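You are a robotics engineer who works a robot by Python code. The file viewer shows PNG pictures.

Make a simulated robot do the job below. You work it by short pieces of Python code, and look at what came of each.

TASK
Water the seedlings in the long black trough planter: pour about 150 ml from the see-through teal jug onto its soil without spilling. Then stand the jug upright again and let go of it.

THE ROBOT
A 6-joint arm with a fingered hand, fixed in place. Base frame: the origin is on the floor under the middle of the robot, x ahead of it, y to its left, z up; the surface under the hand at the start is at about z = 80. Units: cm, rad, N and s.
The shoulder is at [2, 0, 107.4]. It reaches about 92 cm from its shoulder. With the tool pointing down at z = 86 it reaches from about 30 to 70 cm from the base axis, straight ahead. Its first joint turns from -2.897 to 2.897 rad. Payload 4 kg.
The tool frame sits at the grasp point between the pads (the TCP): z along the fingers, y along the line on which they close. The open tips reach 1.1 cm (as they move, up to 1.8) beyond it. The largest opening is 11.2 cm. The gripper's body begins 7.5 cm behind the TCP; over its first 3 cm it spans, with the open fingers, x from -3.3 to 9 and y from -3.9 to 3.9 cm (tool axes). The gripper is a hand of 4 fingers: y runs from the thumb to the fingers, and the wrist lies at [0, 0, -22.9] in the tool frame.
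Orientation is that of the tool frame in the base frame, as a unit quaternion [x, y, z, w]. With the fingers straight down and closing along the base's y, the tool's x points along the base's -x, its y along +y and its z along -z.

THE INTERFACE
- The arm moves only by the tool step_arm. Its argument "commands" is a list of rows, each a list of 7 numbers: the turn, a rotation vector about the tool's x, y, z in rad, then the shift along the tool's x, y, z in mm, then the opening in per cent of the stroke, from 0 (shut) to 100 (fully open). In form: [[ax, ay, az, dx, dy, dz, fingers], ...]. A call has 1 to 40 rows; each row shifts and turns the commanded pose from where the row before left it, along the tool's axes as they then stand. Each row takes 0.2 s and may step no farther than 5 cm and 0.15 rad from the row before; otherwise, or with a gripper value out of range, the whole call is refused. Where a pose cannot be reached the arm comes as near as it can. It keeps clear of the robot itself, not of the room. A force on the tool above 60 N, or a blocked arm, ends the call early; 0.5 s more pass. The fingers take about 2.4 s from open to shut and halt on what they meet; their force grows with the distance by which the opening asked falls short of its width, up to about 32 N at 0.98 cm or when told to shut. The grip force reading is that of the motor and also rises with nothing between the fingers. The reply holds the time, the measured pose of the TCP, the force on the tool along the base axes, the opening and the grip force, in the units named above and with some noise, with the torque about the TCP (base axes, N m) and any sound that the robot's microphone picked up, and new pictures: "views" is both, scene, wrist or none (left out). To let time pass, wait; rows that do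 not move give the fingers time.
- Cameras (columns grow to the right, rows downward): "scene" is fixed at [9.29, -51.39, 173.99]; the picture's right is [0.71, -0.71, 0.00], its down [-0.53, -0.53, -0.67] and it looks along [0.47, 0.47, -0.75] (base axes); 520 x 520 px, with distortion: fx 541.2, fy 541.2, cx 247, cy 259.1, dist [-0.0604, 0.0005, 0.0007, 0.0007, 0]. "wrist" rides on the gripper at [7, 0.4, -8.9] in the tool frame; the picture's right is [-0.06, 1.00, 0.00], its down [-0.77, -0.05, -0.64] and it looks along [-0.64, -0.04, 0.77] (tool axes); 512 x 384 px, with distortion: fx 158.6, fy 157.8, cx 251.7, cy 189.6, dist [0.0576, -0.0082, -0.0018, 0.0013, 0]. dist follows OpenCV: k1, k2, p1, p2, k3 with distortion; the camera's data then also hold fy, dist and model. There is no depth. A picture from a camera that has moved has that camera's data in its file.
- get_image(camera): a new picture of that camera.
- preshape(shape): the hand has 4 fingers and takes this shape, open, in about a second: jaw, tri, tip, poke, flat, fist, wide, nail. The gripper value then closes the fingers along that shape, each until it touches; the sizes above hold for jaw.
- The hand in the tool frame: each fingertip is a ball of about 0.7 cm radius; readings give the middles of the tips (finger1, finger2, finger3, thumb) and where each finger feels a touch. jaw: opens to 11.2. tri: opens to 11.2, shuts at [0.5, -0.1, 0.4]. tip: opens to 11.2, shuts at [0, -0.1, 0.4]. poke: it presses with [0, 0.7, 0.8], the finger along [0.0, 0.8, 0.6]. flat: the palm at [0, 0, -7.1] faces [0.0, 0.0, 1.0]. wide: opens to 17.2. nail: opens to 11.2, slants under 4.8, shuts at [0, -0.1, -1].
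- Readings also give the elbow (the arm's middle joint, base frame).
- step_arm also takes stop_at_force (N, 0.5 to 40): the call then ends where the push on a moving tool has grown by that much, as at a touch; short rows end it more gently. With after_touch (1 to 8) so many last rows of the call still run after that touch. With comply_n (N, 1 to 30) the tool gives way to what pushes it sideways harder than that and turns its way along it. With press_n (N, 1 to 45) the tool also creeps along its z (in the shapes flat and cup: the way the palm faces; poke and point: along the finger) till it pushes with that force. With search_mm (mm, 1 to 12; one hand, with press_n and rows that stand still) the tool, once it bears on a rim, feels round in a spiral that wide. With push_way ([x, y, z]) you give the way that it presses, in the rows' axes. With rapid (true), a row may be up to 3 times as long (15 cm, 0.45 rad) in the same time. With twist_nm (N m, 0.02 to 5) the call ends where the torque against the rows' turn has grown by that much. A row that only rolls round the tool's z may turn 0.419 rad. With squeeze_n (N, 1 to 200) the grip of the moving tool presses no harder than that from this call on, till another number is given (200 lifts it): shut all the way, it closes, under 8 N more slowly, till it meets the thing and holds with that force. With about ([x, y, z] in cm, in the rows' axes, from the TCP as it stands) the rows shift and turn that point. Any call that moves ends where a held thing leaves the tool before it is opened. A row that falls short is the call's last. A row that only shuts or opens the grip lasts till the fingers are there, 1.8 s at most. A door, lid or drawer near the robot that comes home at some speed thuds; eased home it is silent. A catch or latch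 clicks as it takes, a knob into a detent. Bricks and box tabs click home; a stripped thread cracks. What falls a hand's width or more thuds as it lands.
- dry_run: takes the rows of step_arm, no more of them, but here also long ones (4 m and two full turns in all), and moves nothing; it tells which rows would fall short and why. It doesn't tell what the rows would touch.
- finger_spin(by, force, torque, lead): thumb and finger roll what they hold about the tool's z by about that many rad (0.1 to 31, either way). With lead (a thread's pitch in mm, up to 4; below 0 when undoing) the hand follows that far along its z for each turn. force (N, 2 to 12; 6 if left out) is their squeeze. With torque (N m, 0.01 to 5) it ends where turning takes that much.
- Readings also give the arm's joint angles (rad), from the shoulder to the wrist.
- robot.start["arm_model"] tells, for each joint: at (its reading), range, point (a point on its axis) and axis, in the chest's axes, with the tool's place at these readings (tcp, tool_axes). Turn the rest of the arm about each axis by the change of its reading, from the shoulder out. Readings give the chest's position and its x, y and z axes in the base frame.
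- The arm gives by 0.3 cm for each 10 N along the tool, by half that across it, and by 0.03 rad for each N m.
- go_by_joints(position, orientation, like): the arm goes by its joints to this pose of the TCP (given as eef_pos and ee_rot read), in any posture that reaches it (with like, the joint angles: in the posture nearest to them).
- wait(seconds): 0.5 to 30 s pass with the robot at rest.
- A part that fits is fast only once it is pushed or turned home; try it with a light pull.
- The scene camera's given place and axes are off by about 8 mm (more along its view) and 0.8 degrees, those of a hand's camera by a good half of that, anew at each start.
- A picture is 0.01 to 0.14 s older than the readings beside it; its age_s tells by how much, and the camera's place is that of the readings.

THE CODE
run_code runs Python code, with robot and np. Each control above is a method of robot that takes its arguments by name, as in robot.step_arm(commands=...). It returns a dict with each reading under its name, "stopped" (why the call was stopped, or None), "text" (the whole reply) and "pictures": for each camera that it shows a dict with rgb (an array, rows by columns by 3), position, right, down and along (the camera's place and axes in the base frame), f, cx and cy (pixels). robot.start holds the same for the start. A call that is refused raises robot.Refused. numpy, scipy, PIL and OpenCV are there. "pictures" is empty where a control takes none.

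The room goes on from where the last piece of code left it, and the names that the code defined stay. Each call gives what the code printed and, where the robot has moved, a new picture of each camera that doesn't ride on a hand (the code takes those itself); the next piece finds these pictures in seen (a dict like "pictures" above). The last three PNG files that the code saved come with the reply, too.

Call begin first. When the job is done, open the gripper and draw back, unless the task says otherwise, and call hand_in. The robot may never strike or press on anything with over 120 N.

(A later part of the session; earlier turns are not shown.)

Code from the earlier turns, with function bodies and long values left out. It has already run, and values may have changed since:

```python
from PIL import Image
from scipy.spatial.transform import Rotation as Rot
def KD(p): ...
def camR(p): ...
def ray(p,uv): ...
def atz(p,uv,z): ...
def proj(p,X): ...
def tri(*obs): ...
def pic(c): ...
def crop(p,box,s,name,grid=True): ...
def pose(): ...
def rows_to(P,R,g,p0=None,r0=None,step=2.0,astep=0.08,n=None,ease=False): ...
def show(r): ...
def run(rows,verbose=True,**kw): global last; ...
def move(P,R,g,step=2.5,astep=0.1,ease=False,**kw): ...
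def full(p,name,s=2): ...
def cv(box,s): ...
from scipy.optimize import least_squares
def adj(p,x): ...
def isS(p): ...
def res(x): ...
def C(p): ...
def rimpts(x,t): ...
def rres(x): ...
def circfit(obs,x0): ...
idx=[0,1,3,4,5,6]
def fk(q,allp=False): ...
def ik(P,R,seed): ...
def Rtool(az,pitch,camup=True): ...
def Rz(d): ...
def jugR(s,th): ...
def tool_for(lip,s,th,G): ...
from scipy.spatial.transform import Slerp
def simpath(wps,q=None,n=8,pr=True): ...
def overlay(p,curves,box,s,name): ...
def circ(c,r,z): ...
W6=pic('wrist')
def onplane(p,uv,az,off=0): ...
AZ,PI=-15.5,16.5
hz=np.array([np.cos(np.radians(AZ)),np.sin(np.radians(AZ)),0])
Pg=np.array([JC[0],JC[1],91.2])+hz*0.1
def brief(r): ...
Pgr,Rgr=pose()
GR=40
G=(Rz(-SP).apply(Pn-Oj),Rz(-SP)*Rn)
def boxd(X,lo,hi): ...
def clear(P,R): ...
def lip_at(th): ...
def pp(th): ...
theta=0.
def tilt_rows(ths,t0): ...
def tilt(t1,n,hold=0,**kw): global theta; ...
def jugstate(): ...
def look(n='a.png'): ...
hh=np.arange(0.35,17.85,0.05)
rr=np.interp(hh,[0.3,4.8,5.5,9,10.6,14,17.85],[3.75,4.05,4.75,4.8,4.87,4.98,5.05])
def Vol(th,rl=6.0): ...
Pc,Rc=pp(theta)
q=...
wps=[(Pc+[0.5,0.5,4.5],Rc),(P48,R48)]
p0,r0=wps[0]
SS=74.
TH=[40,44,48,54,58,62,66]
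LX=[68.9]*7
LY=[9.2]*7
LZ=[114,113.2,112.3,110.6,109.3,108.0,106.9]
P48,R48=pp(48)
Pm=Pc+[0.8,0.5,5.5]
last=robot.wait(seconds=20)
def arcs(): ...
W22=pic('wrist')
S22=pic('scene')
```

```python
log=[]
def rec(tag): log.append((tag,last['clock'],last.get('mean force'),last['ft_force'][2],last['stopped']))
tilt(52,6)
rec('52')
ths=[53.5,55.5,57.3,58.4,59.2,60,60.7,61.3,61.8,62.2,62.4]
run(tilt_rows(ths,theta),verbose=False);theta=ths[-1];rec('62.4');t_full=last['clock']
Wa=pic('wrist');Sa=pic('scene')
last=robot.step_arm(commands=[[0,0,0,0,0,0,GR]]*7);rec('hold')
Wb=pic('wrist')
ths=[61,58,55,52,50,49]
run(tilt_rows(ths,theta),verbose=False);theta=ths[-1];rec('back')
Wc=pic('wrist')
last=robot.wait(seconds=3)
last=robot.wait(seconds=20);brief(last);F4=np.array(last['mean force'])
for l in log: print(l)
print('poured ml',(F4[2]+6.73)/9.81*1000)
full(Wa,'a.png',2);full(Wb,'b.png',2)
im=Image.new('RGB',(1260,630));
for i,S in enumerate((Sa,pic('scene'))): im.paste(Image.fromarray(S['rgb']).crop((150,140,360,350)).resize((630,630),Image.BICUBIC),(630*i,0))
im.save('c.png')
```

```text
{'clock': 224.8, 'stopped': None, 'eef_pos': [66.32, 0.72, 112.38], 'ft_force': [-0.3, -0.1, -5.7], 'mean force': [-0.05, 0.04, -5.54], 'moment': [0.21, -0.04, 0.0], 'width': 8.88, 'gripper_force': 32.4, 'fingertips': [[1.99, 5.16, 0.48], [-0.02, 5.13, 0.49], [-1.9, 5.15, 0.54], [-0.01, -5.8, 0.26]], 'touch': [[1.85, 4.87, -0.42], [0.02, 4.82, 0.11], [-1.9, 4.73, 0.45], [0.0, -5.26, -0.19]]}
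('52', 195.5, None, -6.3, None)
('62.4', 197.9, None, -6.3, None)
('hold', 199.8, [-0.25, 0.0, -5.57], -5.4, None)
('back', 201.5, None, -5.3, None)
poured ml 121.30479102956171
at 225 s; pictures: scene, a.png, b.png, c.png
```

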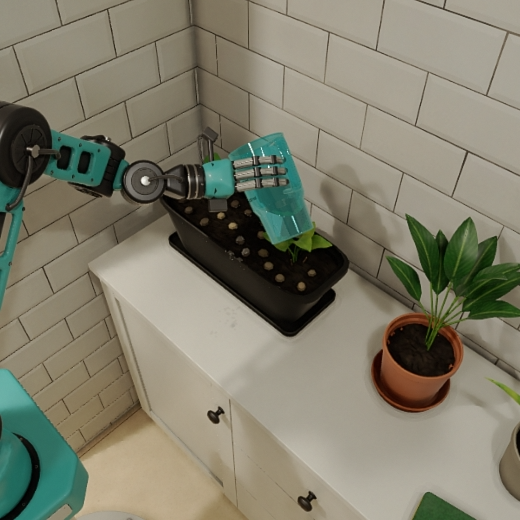

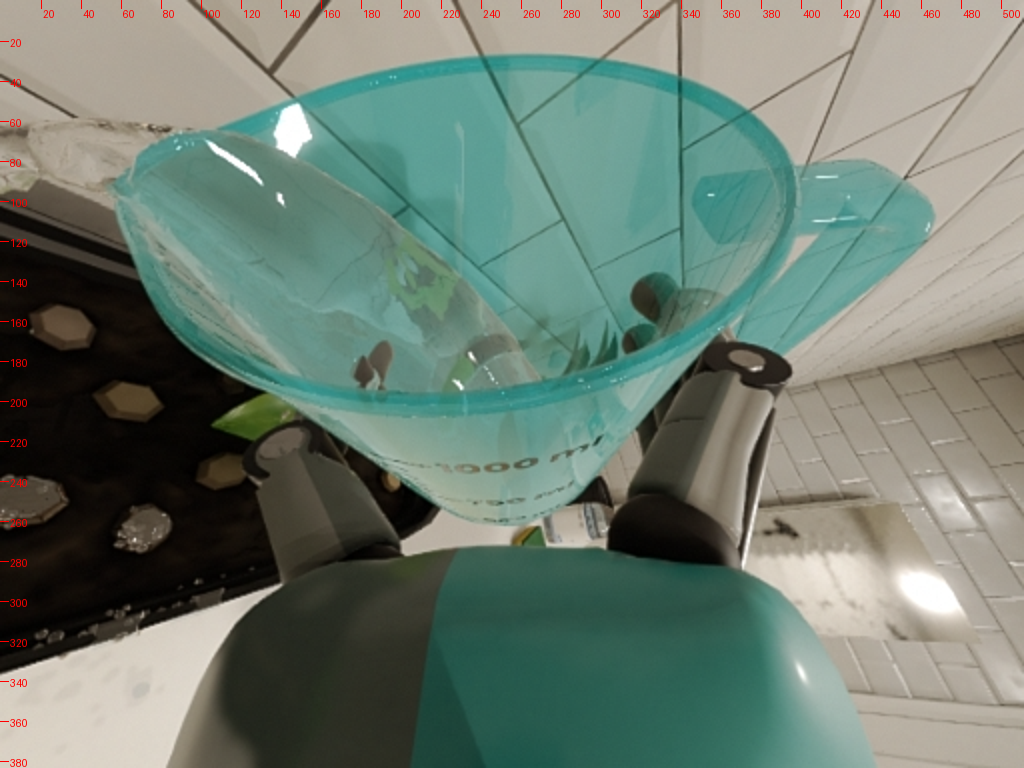

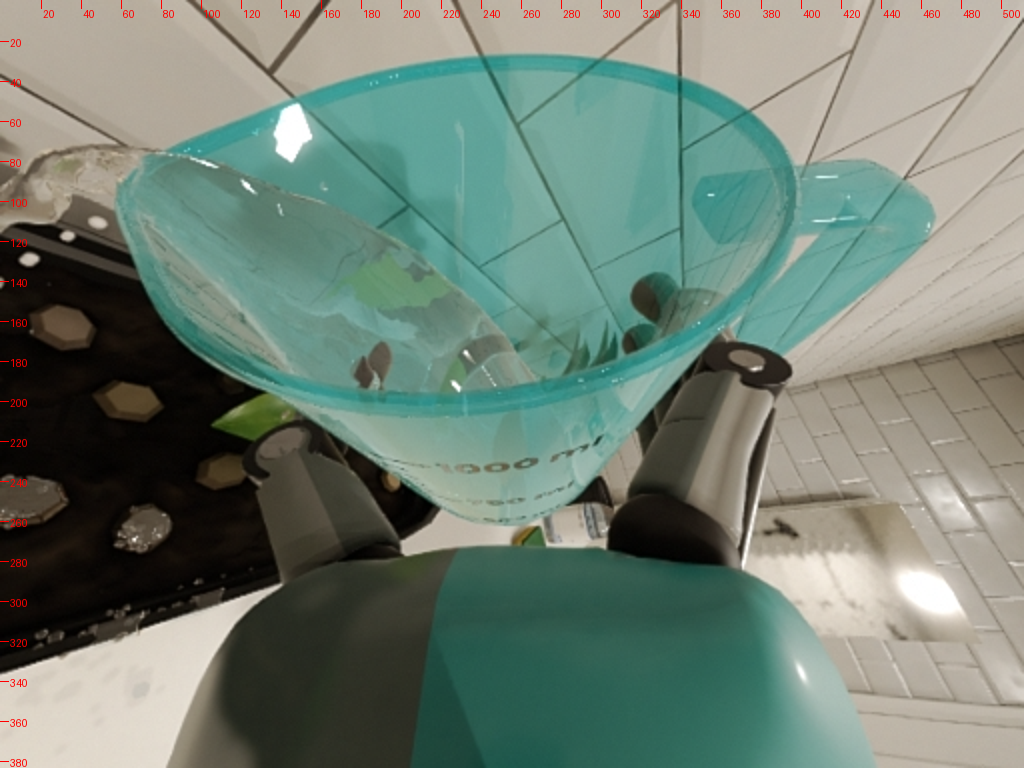

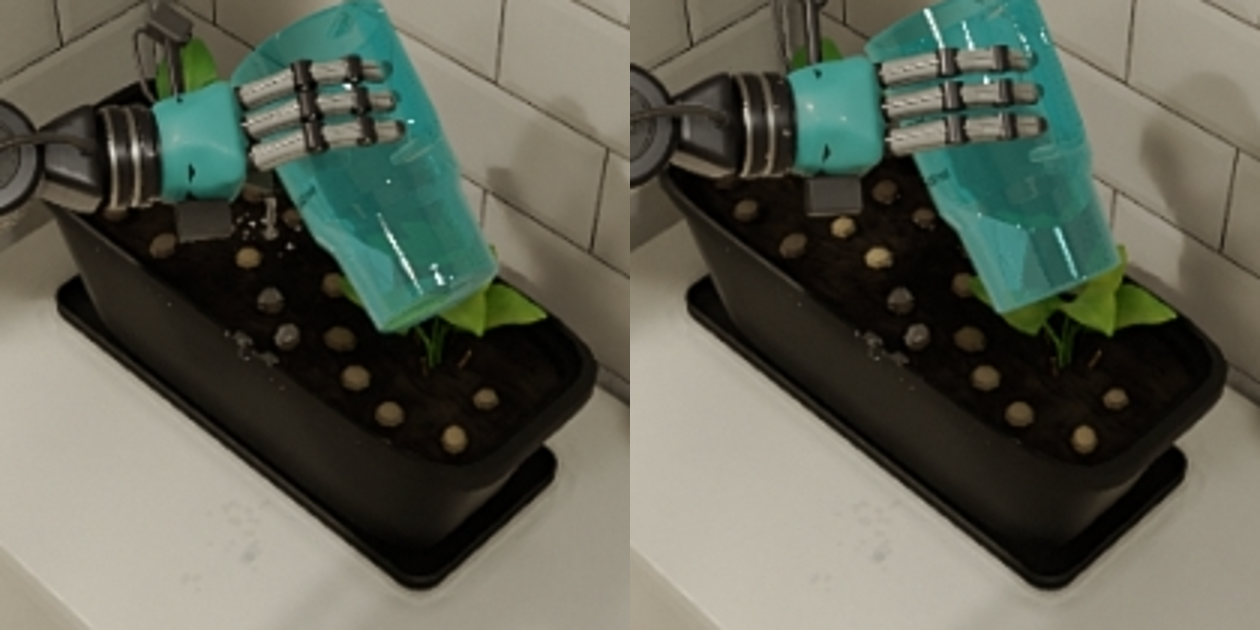

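```python
last=robot.wait(seconds=25);F5=np.array(last['mean force']);print(F5)
done=((F4[2]*20+F5[2]*25)/45+6.725)/9.81*1000;print(done)
def simp(ts,th,V,k,n,off):
    t=np.arange(ts[0],ts[-1],0.02)
    tg=np.arange(48,68,0.25);Vg=np.array([Vol(x,5.3) for x in tg])+off
    for x in np.interp(t,ts,th):
        V-=0.02*k*(max(0,V-np.interp(x,tg,Vg))/50)**n
    return V
t1=[0,0.25,1.45,17.5,18.5];h1=[51.3,51.3,55.45,55.45,48]
t2=[0,0.25]+list(0.25+0.2*np.arange(1,12))+[4.3+0.55]+list(4.85+0.2*np.arange(1,7));h2=[52,52,53.5,55.5,57.3,58.4,59.2,60,60.7,61.3,61.8,62.2,62.4,62.4,61,58,55,52,50,49]
for n in (1.3,1.5,2):
    s=least_squares(lambda x:[simp(t1,h1,620,x[0],n,x[1])-596,simp(t2,h2,596,x[0],n,x[1])-(620-done)],[15,-10]);k,off=s.x
    out=[]
    for top,hold in [(63,2),(63,3),(63,4),(63,5),(63.5,2),(63.5,3),(63.5,4)]:
        h=[57,57,59,61,62.4,top]+[top]*hold+[61.5,58.5,55.5,52.5];t=[0]+list(0.25+0.2*np.arange(len(h)-1))
        out.append((top,hold,round(620-simp(t,h,620-done,k,n,off))))
    print(n,s.x,out)
```

```text
[-0.01 -0.01 -5.51]
122.4940536867142
1.3 [ 12.904 -13.034] [(63, 2, 135), (63, 3, 138), (63, 4, 140), (63, 5, 143), (63.5, 2, 137), (63.5, 3, 141), (63.5, 4, 144)]
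1.5 [ 11.249 -15.644] [(63, 2, 135), (63, 3, 137), (63, 4, 139), (63, 5, 142), (63.5, 2, 137), (63.5, 3, 140), (63.5, 4, 143)]
2 [  7.281 -24.067] [(63, 2, 134), (63, 3, 136), (63, 4, 138), (63, 5, 140), (63.5, 2, 136), (63.5, 3, 139), (63.5, 4, 142)]
at 250 s; pictures: scene
```

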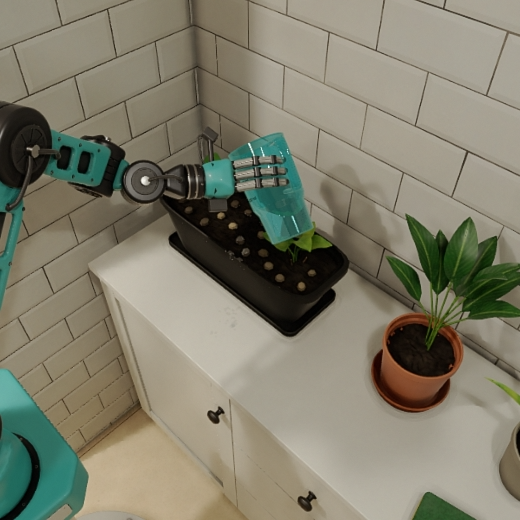

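```python
s=least_squares(lambda x:[simp(t1,h1,620,x[0],1.5,x[1])-596,simp(t2,h2,596,x[0],1.5,x[1])-(620-done)],[15,-10]);k,off=s.x
best=None
for hold in range(2,12):
    top=64;h=[57,57,59,61,62.6,63.6,top]+[top]*hold+[62.5,59.5,56.5,53.5,51.5,50.5];t=[0]+list(0.25+0.2*np.arange(len(h)-1))
    v=620-simp(t,h,620-done,k,1.5,off);print(hold,round(v,1))
    if best is None or abs(v-151.5)<best[0]: best=(abs(v-151.5),h[2:])
tilt(57,10)
ths=best[1];print(ths)
run(tilt_rows(ths,theta),verbose=False);theta=ths[-1]
last=robot.wait(seconds=3)
last=robot.wait(seconds=30);brief(last);F6=np.array(last['mean force'])
print('poured ml',(F6[2]+6.725)/9.81*1000)
full(pic('wrist'),'a.png',2);crop(pic('scene'),(150,140,360,350),5,'b.png')
```

```text
2 144.2
3 147.8
4 151.2
5 154.3
6 157.2
7 159.9
8 162.4
9 164.8
10 167.0
11 169.1
[59, 61, 62.6, 63.6, 64, 64, 64, 64, 64, 62.5, 59.5, 56.5, 53.5, 51.5, 50.5]
{'clock': 288.7, 'stopped': None, 'eef_pos': [66.31, 0.76, 112.12], 'ft_force': [-0.8, -0.1, -6.2], 'mean force': [0.01, -0.01, -5.14], 'moment': [0.18, -0.06, -0.02], 'width': 8.88, 'gripper_force': 31.5, 'fingertips': [[1.99, 5.16, 0.48], [-0.02, 5.13, 0.49], [-1.9, 5.15, 0.54], [-0.01, -5.8, 0.26]], 'touch': [[1.86, 4.92, -0.32], [-0.02, 4.83, 0.08], [-1.95, 4.69, 0.49], [-0.04, -5.34, -0.23]]}
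poured ml 161.5698267074414
at 289 s; pictures: scene, a.png, b.png
```

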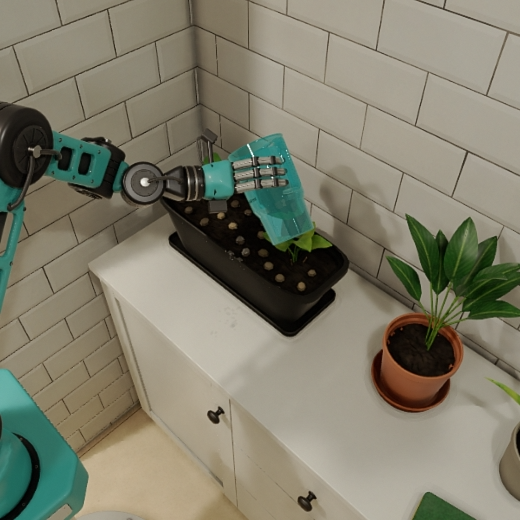

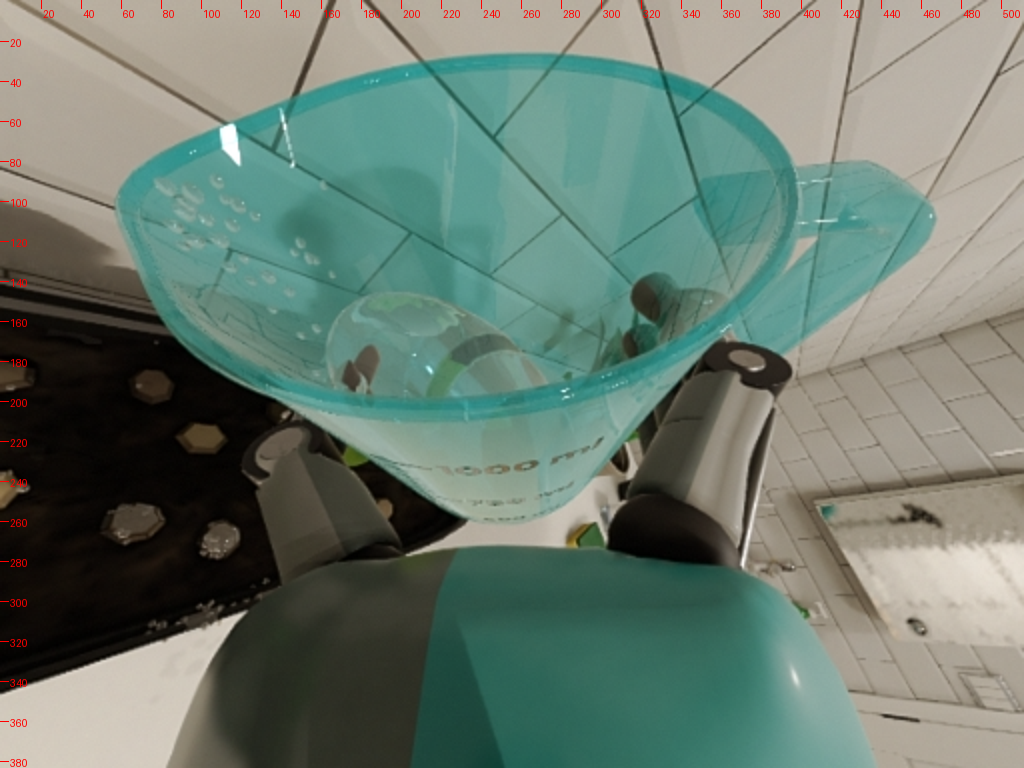

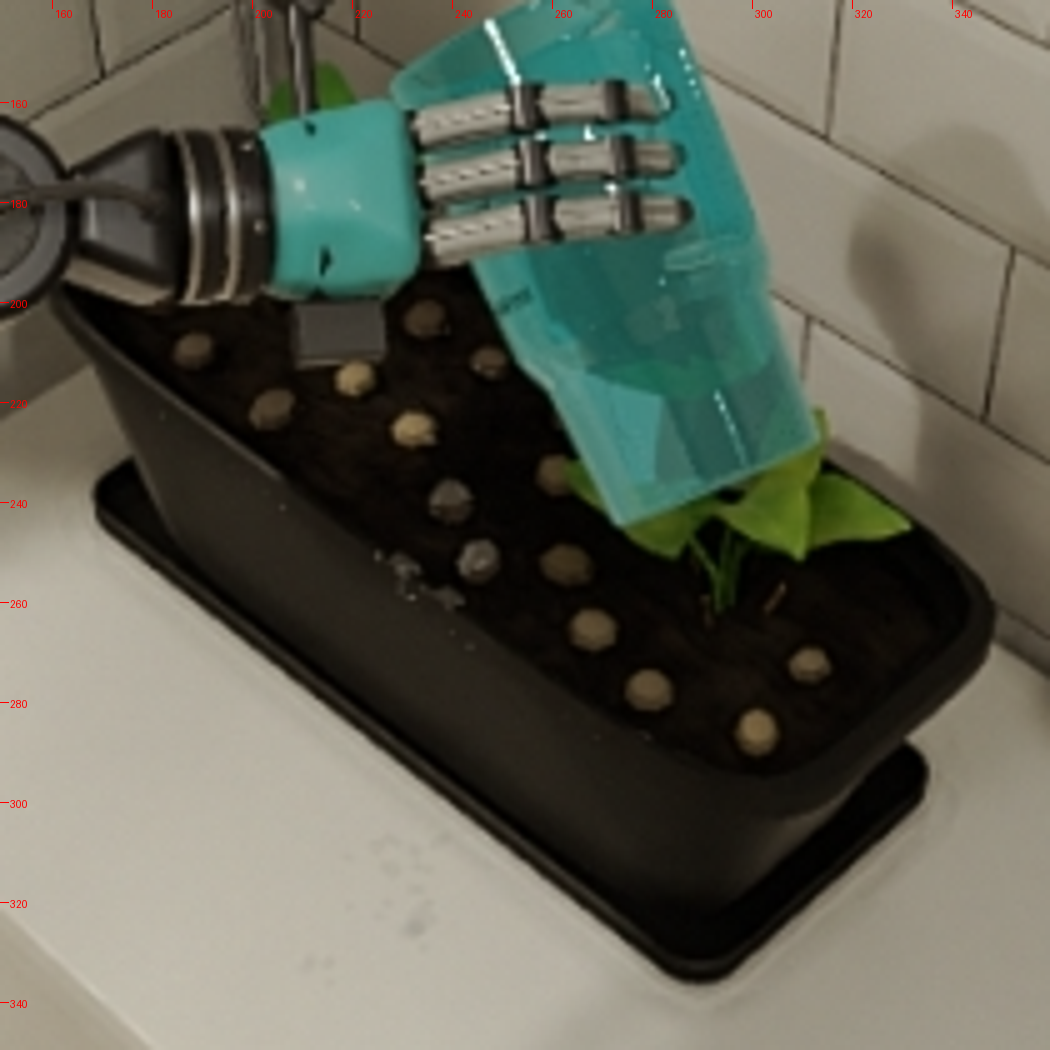

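```python
Pc,Rc=pp(theta)
Ru=jugR(70,0)*G[1];Pu=np.array([65,5,115.5])
Pm=Pc+[-0.5,1.5,2.5]
def chk(p0,r0,p1,r1,n=6):
    sl=Slerp([0,1],Rot.concatenate([r0,r1]));cs=[clear(p0+(p1-p0)*s_,sl(s_)) for s_ in np.linspace(0,1,n)]
    return {k:min(c[k] for c in cs) for k in cs[0]}
print(chk(Pc,Rc,Pm,Rc),chk(Pm,Rc,Pu,Ru))
rows=rows_to(Pm,Rc,GR,Pc,Rc,step=0.8,ease=True)+rows_to(Pu,Ru,GR,Pm,Rc,step=1,astep=0.05,ease=True)
d=robot.dry_run(commands=rows)['text'];print(d)
if 'every row is in reach' in d and min(chk(Pm,Rc,Pu,Ru).values())>1:
    run(rows)
    last=robot.wait(seconds=20);brief(last);print('poured ml',(last['mean force'][2]+6.725)/9.81*1000)
    W23=pic('wrist');full(W23,'a.png',2)
```

```text
{'trough': 7.4, 'leafD': 1.2, 'leafD2': 3.5, 'leafA': 5.8, 'seed2': 11.0, 'seed2b': 16.5, 'pot': 21.1, 'bigleaf': 10.6} {'trough': 8.5, 'leafD': 3.8, 'leafD2': 4.9, 'leafA': 6.4, 'seed2': 7.1, 'seed2b': 13.6, 'pot': 23.8, 'bigleaf': 12.1}
every row is in reach
fingertips at the last pose, as now bent (base frame): [[64.0, -0.1, 117.1], [63.6, 0.1, 115.2], [63.1, 0.3, 113.4], [67.2, 10.4, 115.3]]
{'stopped': None, 'clock': 295.7, 'eef_pos': [64.97, 4.99, 115.42], 'ee_rot': [0.788, -0.141, 0.59, 0.108], 'ft_force': [0.7, -0.3, -4.5], 'moment': [0.01, 0.02, 0.0], 'width': 8.89, 'gripper_force': 32.0, 'shape': 'wide', 'fingertips': [[1.99, 5.16, 0.48], [-0.03, 5.19, 0.45], [-1.85, 5.22, 0.47], [-0.07, -5.7, 0.19]], 'touch': [[1.94, 4.88, -0.41], [-0.05, 4.87, 0.09], [-1.86, 4.73, 0.56], [0.0, -5.21, -0.2]], 'joint angles': [-0.415, 0.506, 0.0, 1.881, 0.784, -0.316, 2.133], 'elbow': [22.7, 8.71, 139.45], "joints allow a turn about the tool's z of": [0.873, -5.061]}
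{'clock': 315.7, 'stopped': None, 'eef_pos': [64.97, 4.98, 115.42], 'ft_force': [-0.8, -0.9, -4.2], 'mean force': [-0.04, -0.01, -5.11], 'moment': [-0.01, -0.02, 0.03], 'width': 8.86, 'gripper_force': 32.2, 'fingertips': [[1.99, 5.16, 0.48], [-0.03, 5.19, 0.45], [-1.85, 5.22, 0.47], [-0.07, -5.7, 0.19]], 'touch': [[1.83, 4.93, -0.47], [-0.05, 4.92, 0.06], [-1.92, 4.81, 0.48], [0.02, -5.17, -0.13]]}
poured ml 164.62793068297648
at 316 s; pictures: scene, a.png
```

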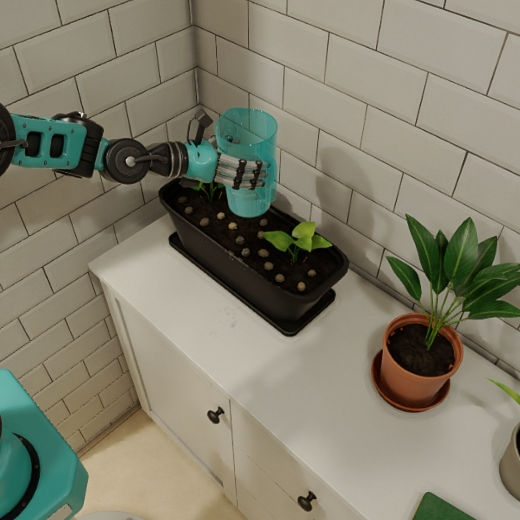

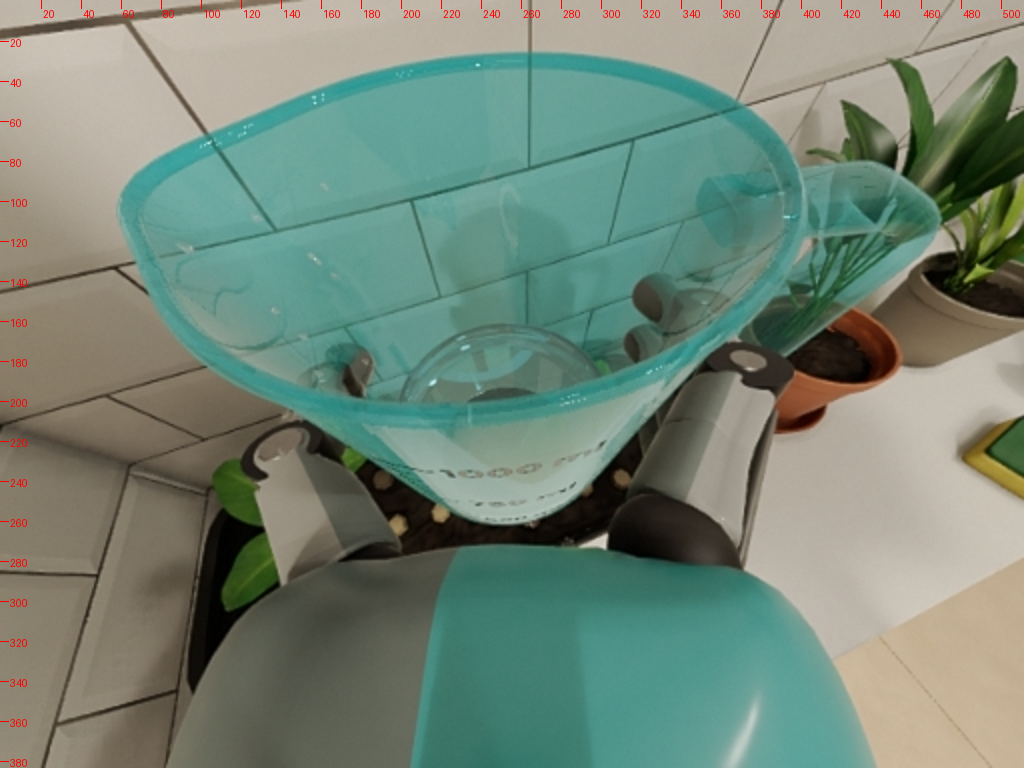

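```python
p0,r0=pose()
Pd=Pgr+np.array([0.1,-0.2,0])
wps=[(np.array([54,-3,114.]),Rz(-5)*Rgr),(np.array([52.3,-20,110.]),Rz(-5)*Rgr),(Pd+[0,0,12],Rgr),(Pd+[0,0,2],Rgr)]
simpath(wps,n=2)
for P,R in wps:
    print(chk(p0,r0,P,R));p0,r0=P,R
p0,r0=pose()
for P,R in wps:
    r=run(rows_to(P,R,GR,p0,r0,step=1.6,astep=0.04,ease=True),verbose=False);p0,r0=P,R
    if r['stopped']: break
last=robot.wait(seconds=2);show(last)
full(pic('wrist'),'a.png',2)
```

```text
[-0.38  0.4   2.13  0.79 -0.43  2.22] 0.0 elbow [ 19.   7. 142.] w [ 34.  13. 126.] [ 39.   9. 121.]
[-0.33  0.3   2.36  0.8  -0.55  2.3 ] 0.0 elbow [ 16.   5. 143.] w [ 29.   9. 125.] [ 33.   5. 120.]
--
[ 0.    0.3   2.41  0.49 -0.77  2.04] 0.0 elbow [ 17.  -0. 143.] w [ 30.  -0. 125.] [ 33.  -4. 118.]
[ 0.4   0.35  2.38 -0.06 -0.87  1.52] 0.0 elbow [ 17.  -7. 143.] w [ 29. -11. 124.] [ 32. -12. 116.]
--
[ 0.72  0.53  2.29 -0.59 -0.84  0.99] 0.0 elbow [ 19. -15. 139.] w [ 27. -22. 119.] [ 32. -20. 113.]
[ 0.9   0.7   2.12 -0.83 -0.71  0.75] 0.0 elbow [ 19. -22. 135.] w [ 26. -30. 115.] [ 31. -28. 110.]
--
[ 0.91  0.84  2.12 -0.94 -0.78  0.6 ] 0.0 elbow [ 21. -25. 130.] w [ 26. -31. 109.] [ 31. -28. 105.]
[ 0.93  0.99  2.08 -1.05 -0.84  0.45] 0.0 elbow [ 23. -28. 126.] w [ 26. -32. 103.] [ 31. -28. 100.]
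--
{'trough': 8.0, 'leafD': 6.0, 'leafD2': 5.6, 'leafA': 6.9, 'seed2': 7.2, 'seed2b': 13.7, 'pot': 22.3, 'bigleaf': 15.1}
{'trough': 5.2, 'leafD': 9.3, 'leafD2': 10.1, 'leafA': 10.5, 'seed2': 19.2, 'seed2b': 22.6, 'pot': 7.5, 'bigleaf': 6.2}
{'trough': 5.5, 'leafD': 13.4, 'leafD2': 16.6, 'leafA': 18.1, 'seed2': 32.7, 'seed2b': 37.6, 'pot': 2.8, 'bigleaf': 6.0}
{'trough': 12.3, 'leafD': 21.8, 'leafD2': 25.1, 'leafA': 26.8, 'seed2': 44.2, 'seed2b': 49.1, 'pot': 1.7, 'bigleaf': 6.0}
{'stopped': None, 'clock': 330.4, 'eef_pos': [52.28, -33.68, 92.86], 'ee_rot': [0.794, -0.116, 0.591, 0.084], 'ft_force': [-0.4, 0.7, -4.9], 'mean force': [0.01, 0.12, -5.18], 'moment': [-0.01, 0.03, -0.01], 'width': 8.85, 'gripper_force': 32.1, 'shape': 'wide', 'fingertips': [[1.99, 5.16, 0.48], [-0.03, 5.19, 0.45], [-1.85, 5.22, 0.47], [-0.07, -5.7, 0.19]], 'touch': [[1.87, 4.87, -0.44], [0.04, 4.85, 0.06], [-1.85, 4.76, 0.53], [-0.04, -5.33, -0.18]], 'joint angles': [0.925, 0.997, 0.0, 2.094, -1.056, -0.853, 0.438], 'elbow': [23.05, -27.7, 125.33]}
at 330 s; pictures: scene, a.png
```

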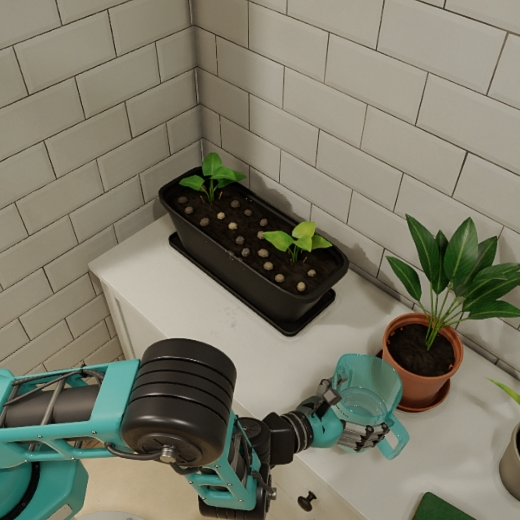

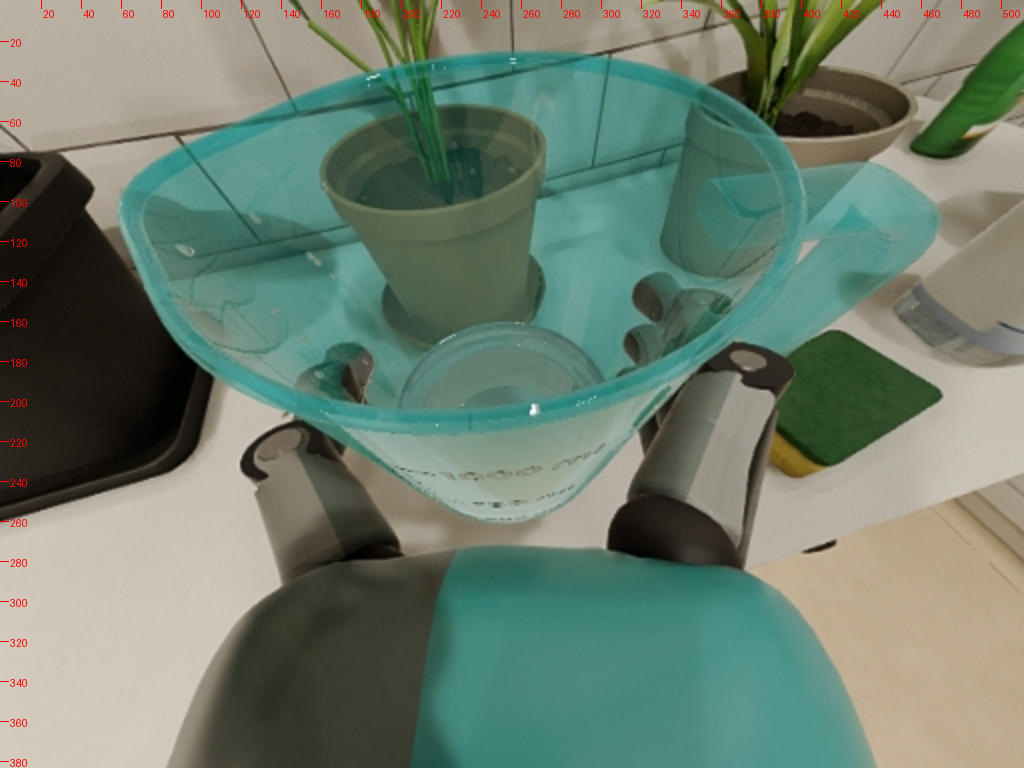

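```python
P,R=pose()
dn=lambda mm:[0,0,0]+[float(v) for v in R.inv().apply([0,0,-mm])]+[GR]
run([dn(2)]*4+[dn(1)]*15,verbose=False,stop_at_force=3.5)
last=robot.wait(seconds=2);brief(last)
for i in range(5):
    if last['mean force'][2]>-1.0: break
    run([dn(0.7)],verbose=False);last=robot.wait(seconds=1.5);brief(last)
```

```text
STOP stopped in row 14: the force on the tool changed by as much as was asked; the commanded pose now lies on the row's line, as far along as the tool got
{'clock': 335.8, 'stopped': None, 'eef_pos': [52.26, -33.62, 91.35], 'ft_force': [0.6, 0.4, -3.7], 'mean force': [0.0, 0.08, -4.04], 'moment': [-0.02, 0.04, 0.01], 'width': 8.85, 'gripper_force': 32.4, 'fingertips': [[1.99, 5.16, 0.48], [-0.03, 5.19, 0.45], [-1.85, 5.22, 0.47], [-0.07, -5.7, 0.19]], 'touch': [[1.89, 4.91, -0.42], [0.02, 4.87, 0.08], [-1.93, 4.79, 0.47], [0.0, -5.28, -0.16]]}
{'clock': 337.5, 'stopped': None, 'eef_pos': [52.26, -33.62, 91.35], 'ft_force': [-0.4, -0.5, -4.1], 'mean force': [0.16, 0.0, -4.02], 'moment': [0.01, 0.01, -0.02], 'width': 8.85, 'gripper_force': 31.6, 'fingertips': [[1.99, 5.16, 0.48], [-0.03, 5.19, 0.45], [-1.85, 5.22, 0.47], [-0.07, -5.7, 0.19]], 'touch': [[1.9, 4.86, -0.46], [-0.02, 4.9, 0.14], [-1.99, 4.74, 0.44], [0.04, -5.26, -0.14]]}
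{'clock': 339.4, 'stopped': None, 'eef_pos': [52.33, -33.7, 91.25], 'ft_force': [0.9, -0.5, 2.5], 'mean force': [1.28, -0.11, 2.13], 'moment': [-0.05, 0.1, -0.03], 'width': 8.85, 'gripper_force': 31.7, 'fingertips': [[1.99, 5.16, 0.48], [-0.03, 5.19, 0.45], [-1.85, 5.22, 0.47], [-0.07, -5.7, 0.19]], 'touch': [[1.98, 4.87, -0.45], [-0.06, 4.91, 0.08], [-2.04, 4.86, 0.45], [-0.02, -5.26, -0.26]]}
at 339 s; pictures: scene
```

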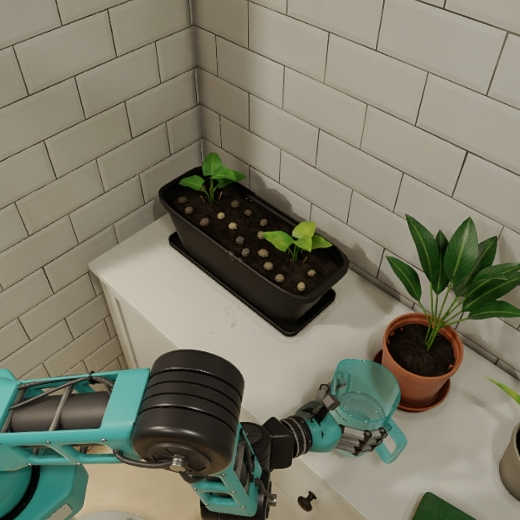

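```python
for sq in (18,8):
    last=robot.step_arm(commands=[[0,0,0,0,0,0,GR]]*4,squeeze_n=sq);brief(last)
for g in (64,70):
    last=robot.step_arm(commands=[[0,0,0,0,0,0,g]]*4);brief(last)
full(pic('wrist'),'a.png',2);crop(pic('scene'),(280,340,430,490),7,'b.png')
```

```text
{'clock': 340.7, 'stopped': None, 'eef_pos': [52.33, -33.71, 91.23], 'ft_force': [2.2, -0.8, 2.0], 'mean force': [1.51, -0.21, 2.08], 'moment': [-0.05, 0.08, 0.03], 'width': 8.85, 'gripper_force': 18.2, 'fingertips': [[1.99, 5.16, 0.48], [-0.03, 5.19, 0.45], [-1.94, 5.21, 0.41], [-0.04, -5.85, 0.1]], 'touch': [[1.85, 4.95, -0.42], [0.01, 4.9, 0.08], [-1.95, 4.75, 0.48], [-0.04, -5.26, -0.28]]}
{'clock': 341.9, 'stopped': None, 'eef_pos': [52.25, -33.67, 91.28], 'ft_force': [0.7, -0.5, 0.9], 'mean force': [1.4, -0.36, 1.09], 'moment': [-0.1, 0.06, -0.03], 'width': 9.07, 'gripper_force': 7.8, 'fingertips': [[1.99, 5.16, 0.48], [-0.03, 5.19, 0.45], [-1.94, 5.21, 0.41], [-0.02, -5.88, 0.0]], 'touch': [[1.84, 4.9, -0.37], [-0.08, 4.75, 0.03], [-1.94, 4.72, 0.48], [-0.01, -5.25, -0.39]]}
{'clock': 344.9, 'stopped': None, 'eef_pos': [52.26, -33.64, 91.32], 'ft_force': [0.6, 1.8, 0.3], 'mean force': [0.14, 0.62, -0.1], 'moment': [0.01, 0.03, -0.01], 'width': 10.95, 'gripper_force': 0.0, 'fingertips': [[1.86, 6.16, 0.35], [0.02, 6.16, 0.45], [-1.91, 6.21, 0.47], [-0.02, -6.32, 0.27]], 'touch': [None, None, None, [0.1, -4.65, -2.07]]}
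{'clock': 346.6, 'stopped': None, 'eef_pos': [52.26, -33.67, 91.31], 'ft_force': [-1.6, 0.1, -0.2], 'mean force': [-0.17, 0.08, 0.28], 'moment': [0.03, -0.01, 0.0], 'width': 11.83, 'gripper_force': 0.1, 'fingertips': [[1.94, 6.66, 0.21], [0.03, 6.7, 0.24], [-1.85, 6.67, 0.15], [-0.03, -6.8, 0.15]], 'touch': None}
at 347 s; pictures: scene, a.png, b.png
```

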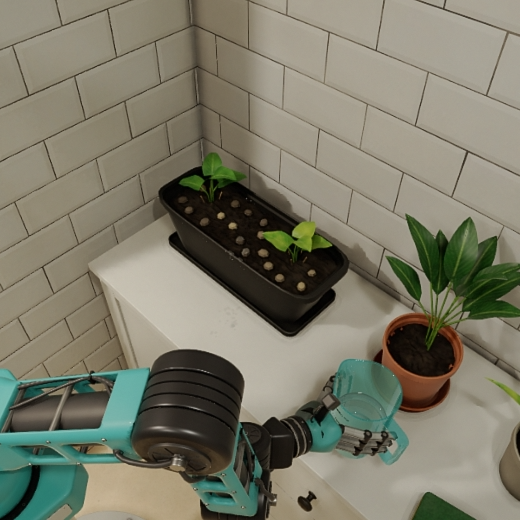

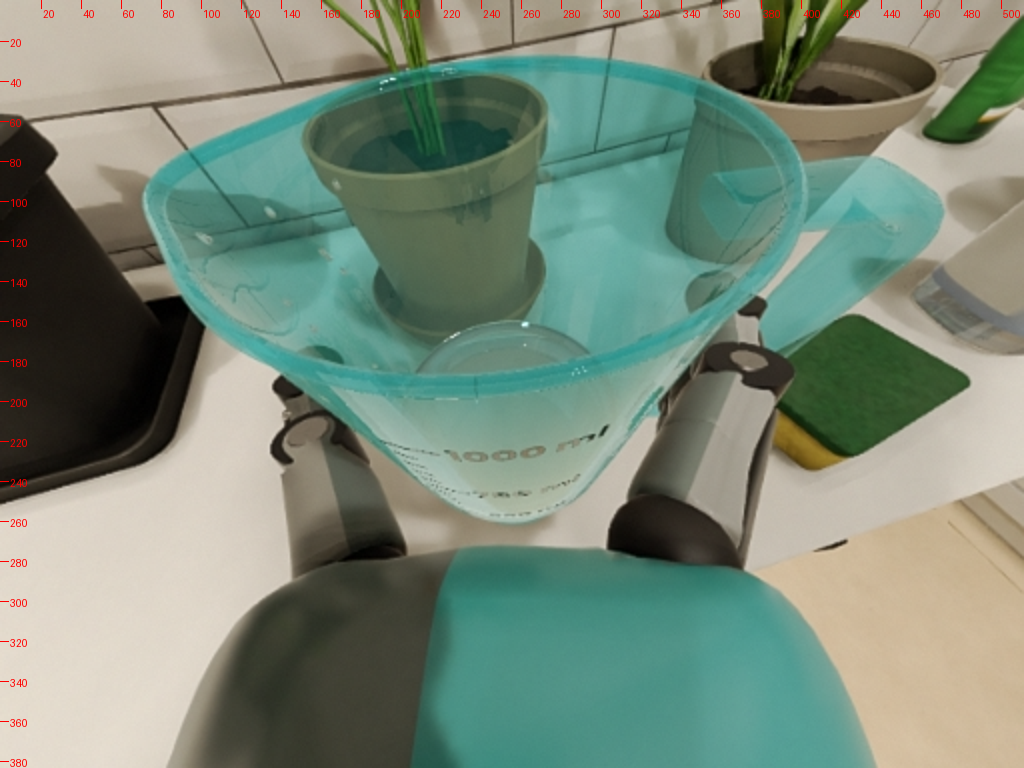

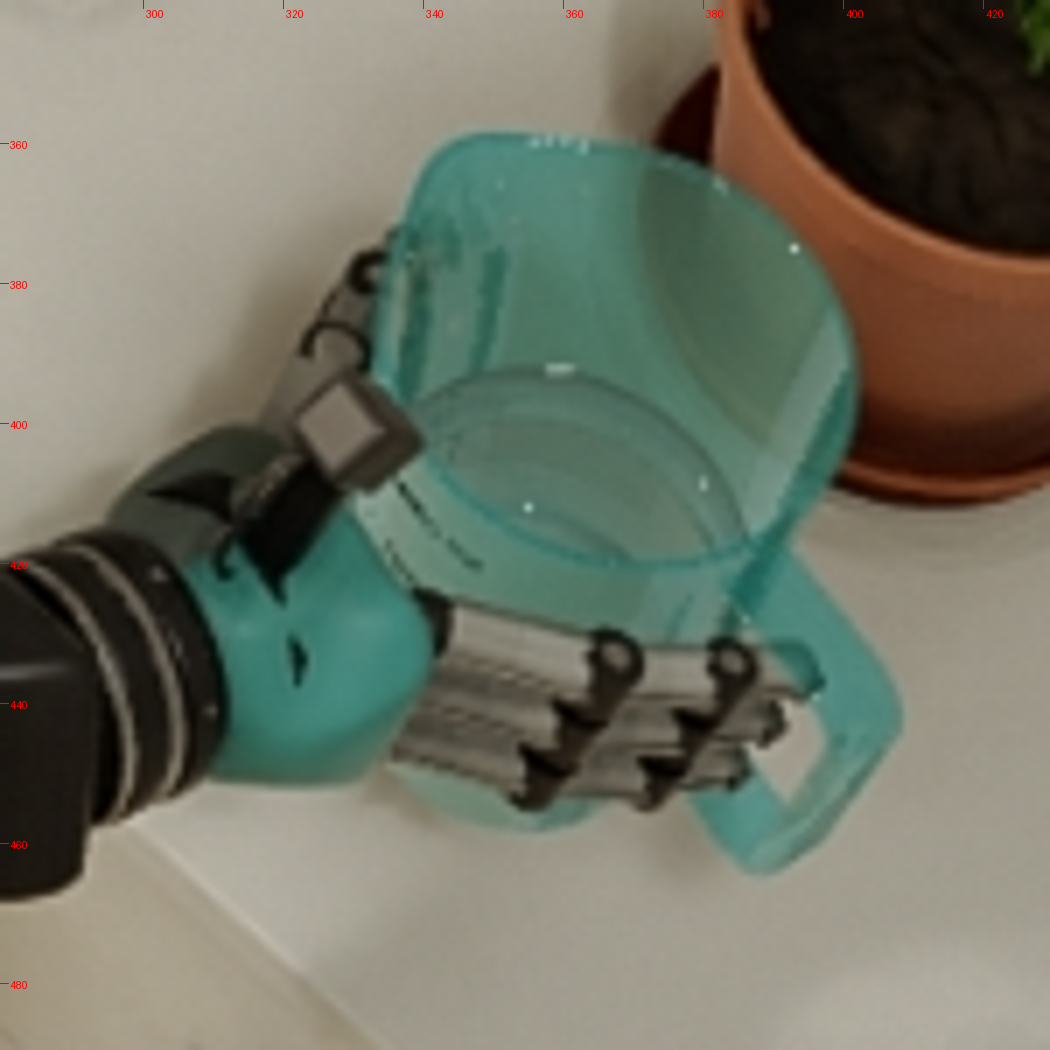

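```python
P,R=pose()
r=move(P-hz*3,Rtool(AZ,17.5),70,step=0.4,stop_at_force=3,verbose=False);brief(r)
if not r['stopped']:
    move([45.51,-31.78,91.6],Rtool(-15,20),70,step=0.8,verbose=False)
    W24=pic('wrist')
    im=Image.new('RGB',(1400,1100))
    for i,Wp in enumerate((W6,W24)): im.paste(Image.fromarray(Wp['rgb']).crop((205,100,275,210)).resize((700,1100),Image.BICUBIC),(700*i,0))
    im.save('a.png')
    move(Pg-hz*8+[0,0,7],Rtool(-15,25),70,step=1.5,verbose=False)
    move(Pg-hz*7.5+[0,0,16],Rtool(-18,35),70,step=1.5,verbose=False)
    move([46,-16,114],Rtool(-15,50),100,step=2,verbose=False)
    last=robot.wait(seconds=2);brief(last)
    W25=pic('wrist');full(W25,'b.png',2);full(pic('scene'),'c.png',2)
```

```text
{'clock': 348.8, 'stopped': None, 'eef_pos': [49.44, -33.0, 91.24], 'ft_force': [0.7, 0.8, 0.2], 'mean force': None, 'moment': [0.01, 0.02, 0.02], 'width': 11.88, 'gripper_force': 0.1, 'fingertips': [[1.94, 6.66, 0.21], [0.03, 6.7, 0.24], [-1.85, 6.67, 0.15], [-0.03, -6.8, 0.15]], 'touch': None}
{'clock': 357.9, 'stopped': None, 'eef_pos': [46.21, -15.83, 113.96], 'ft_force': [0.5, 0.2, -0.2], 'mean force': [0.03, -0.04, -0.14], 'moment': [-0.02, 0.0, 0.0], 'width': 17.18, 'gripper_force': 0.0, 'fingertips': [[1.91, 9.31, -1.75], [-0.13, 9.17, -1.62], [-1.87, 9.26, -1.73], [-0.08, -9.19, -1.91]], 'touch': None}
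at 358 s; pictures: scene, a.png, b.png, c.png
```

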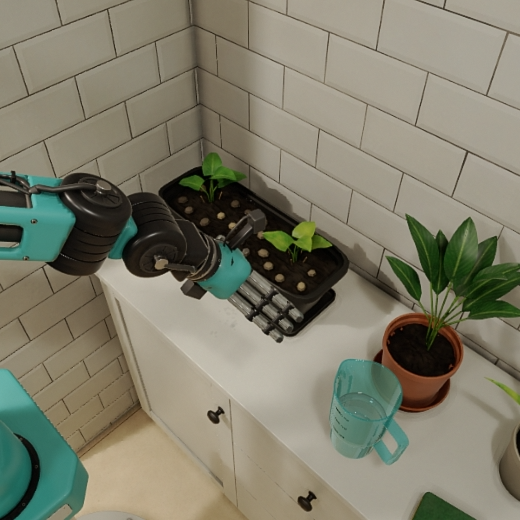

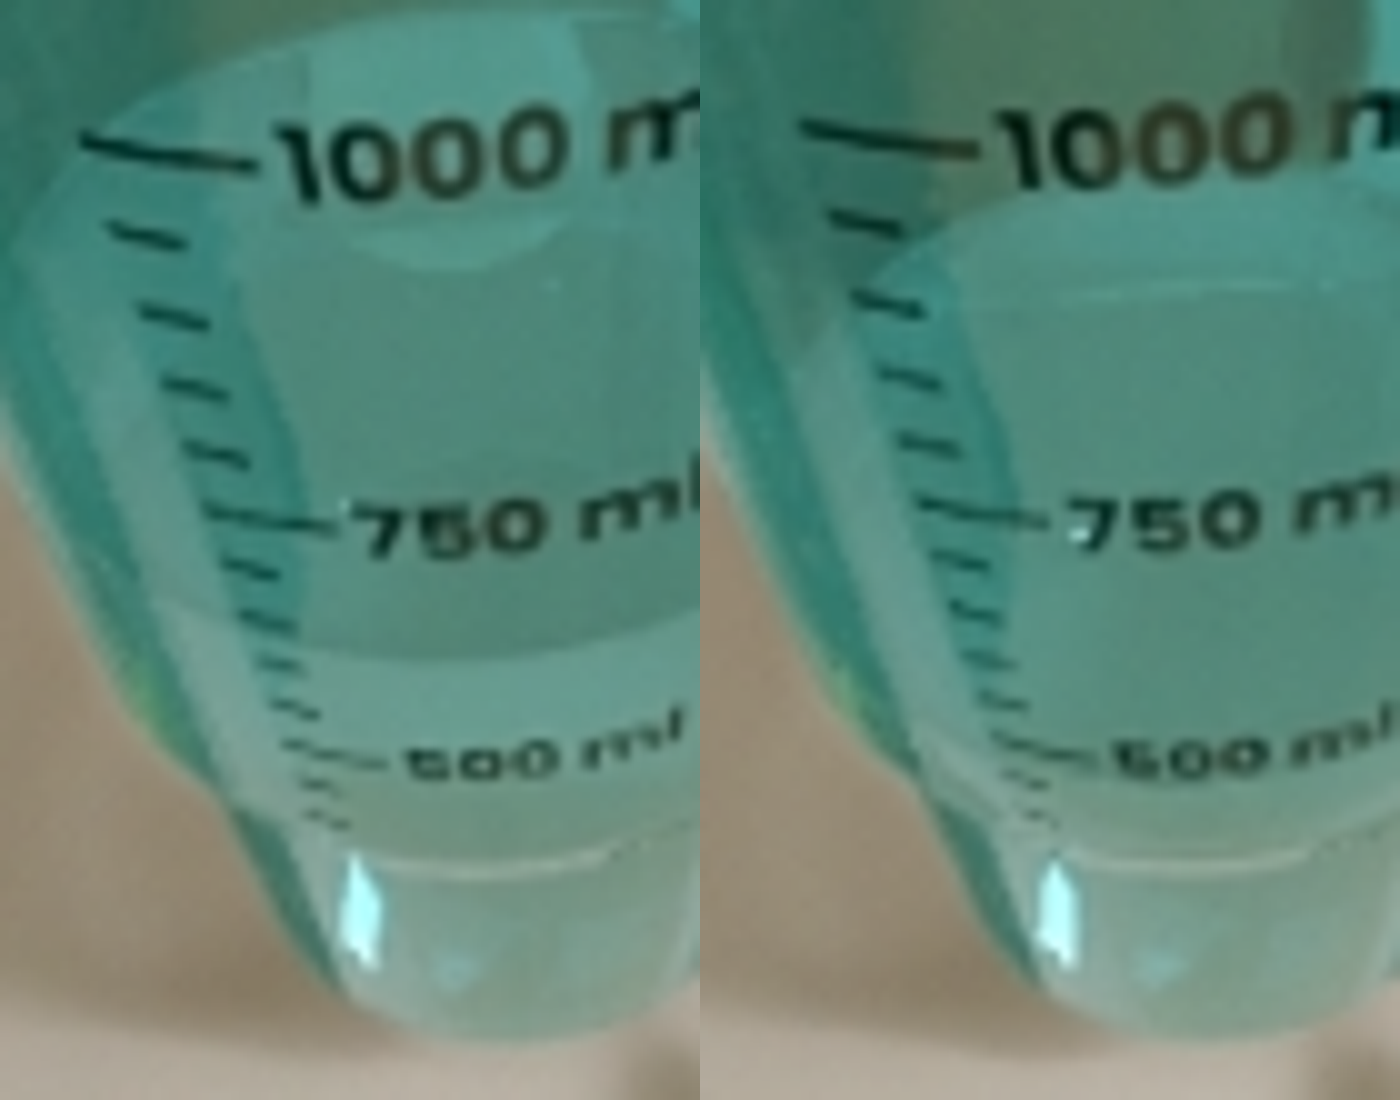

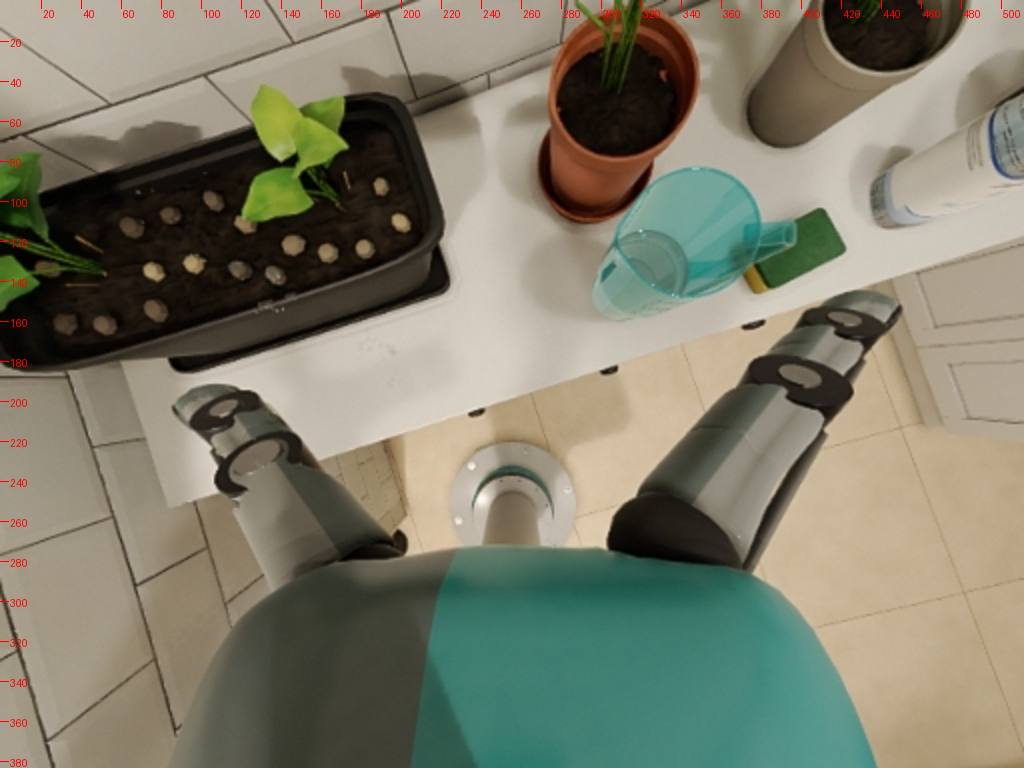

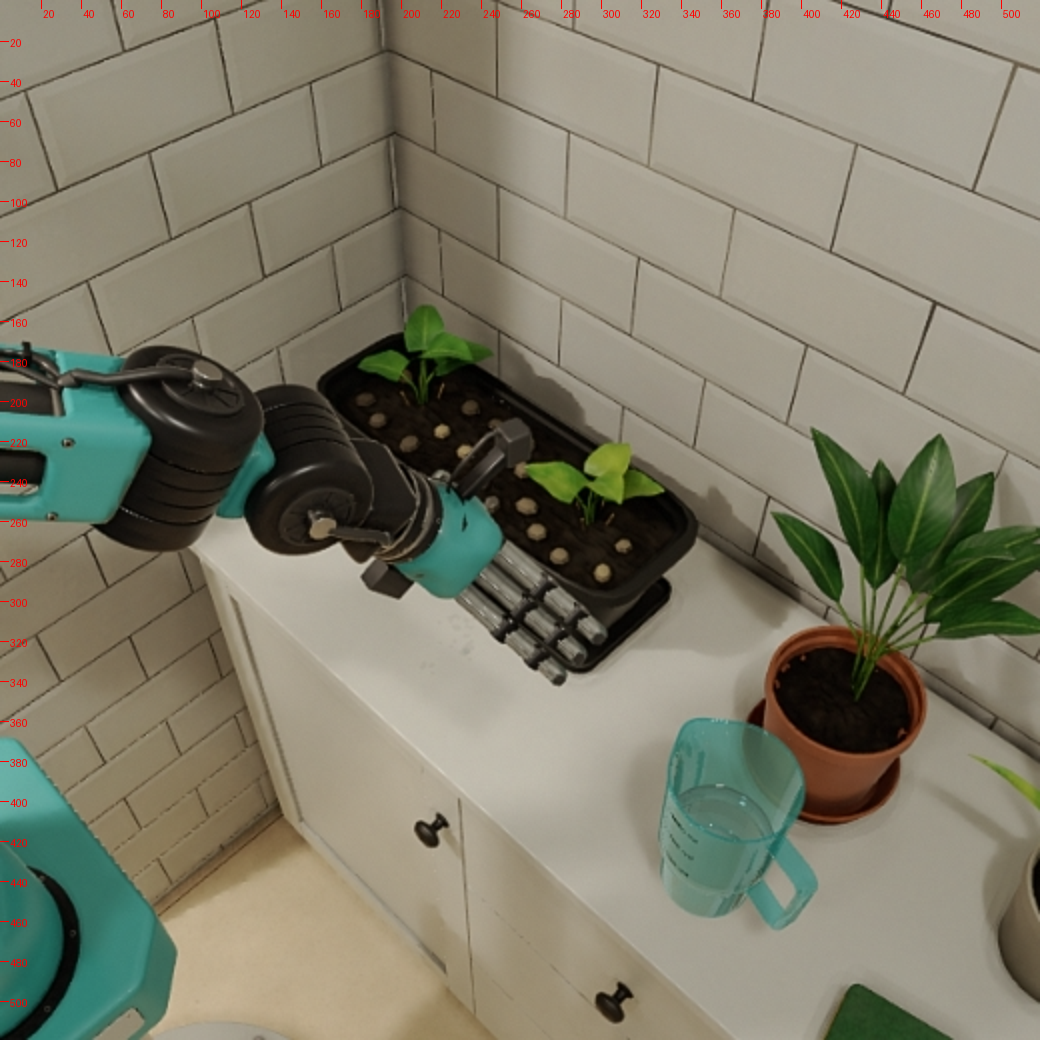

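Request:
hand_in()

```text
Handed in.
```

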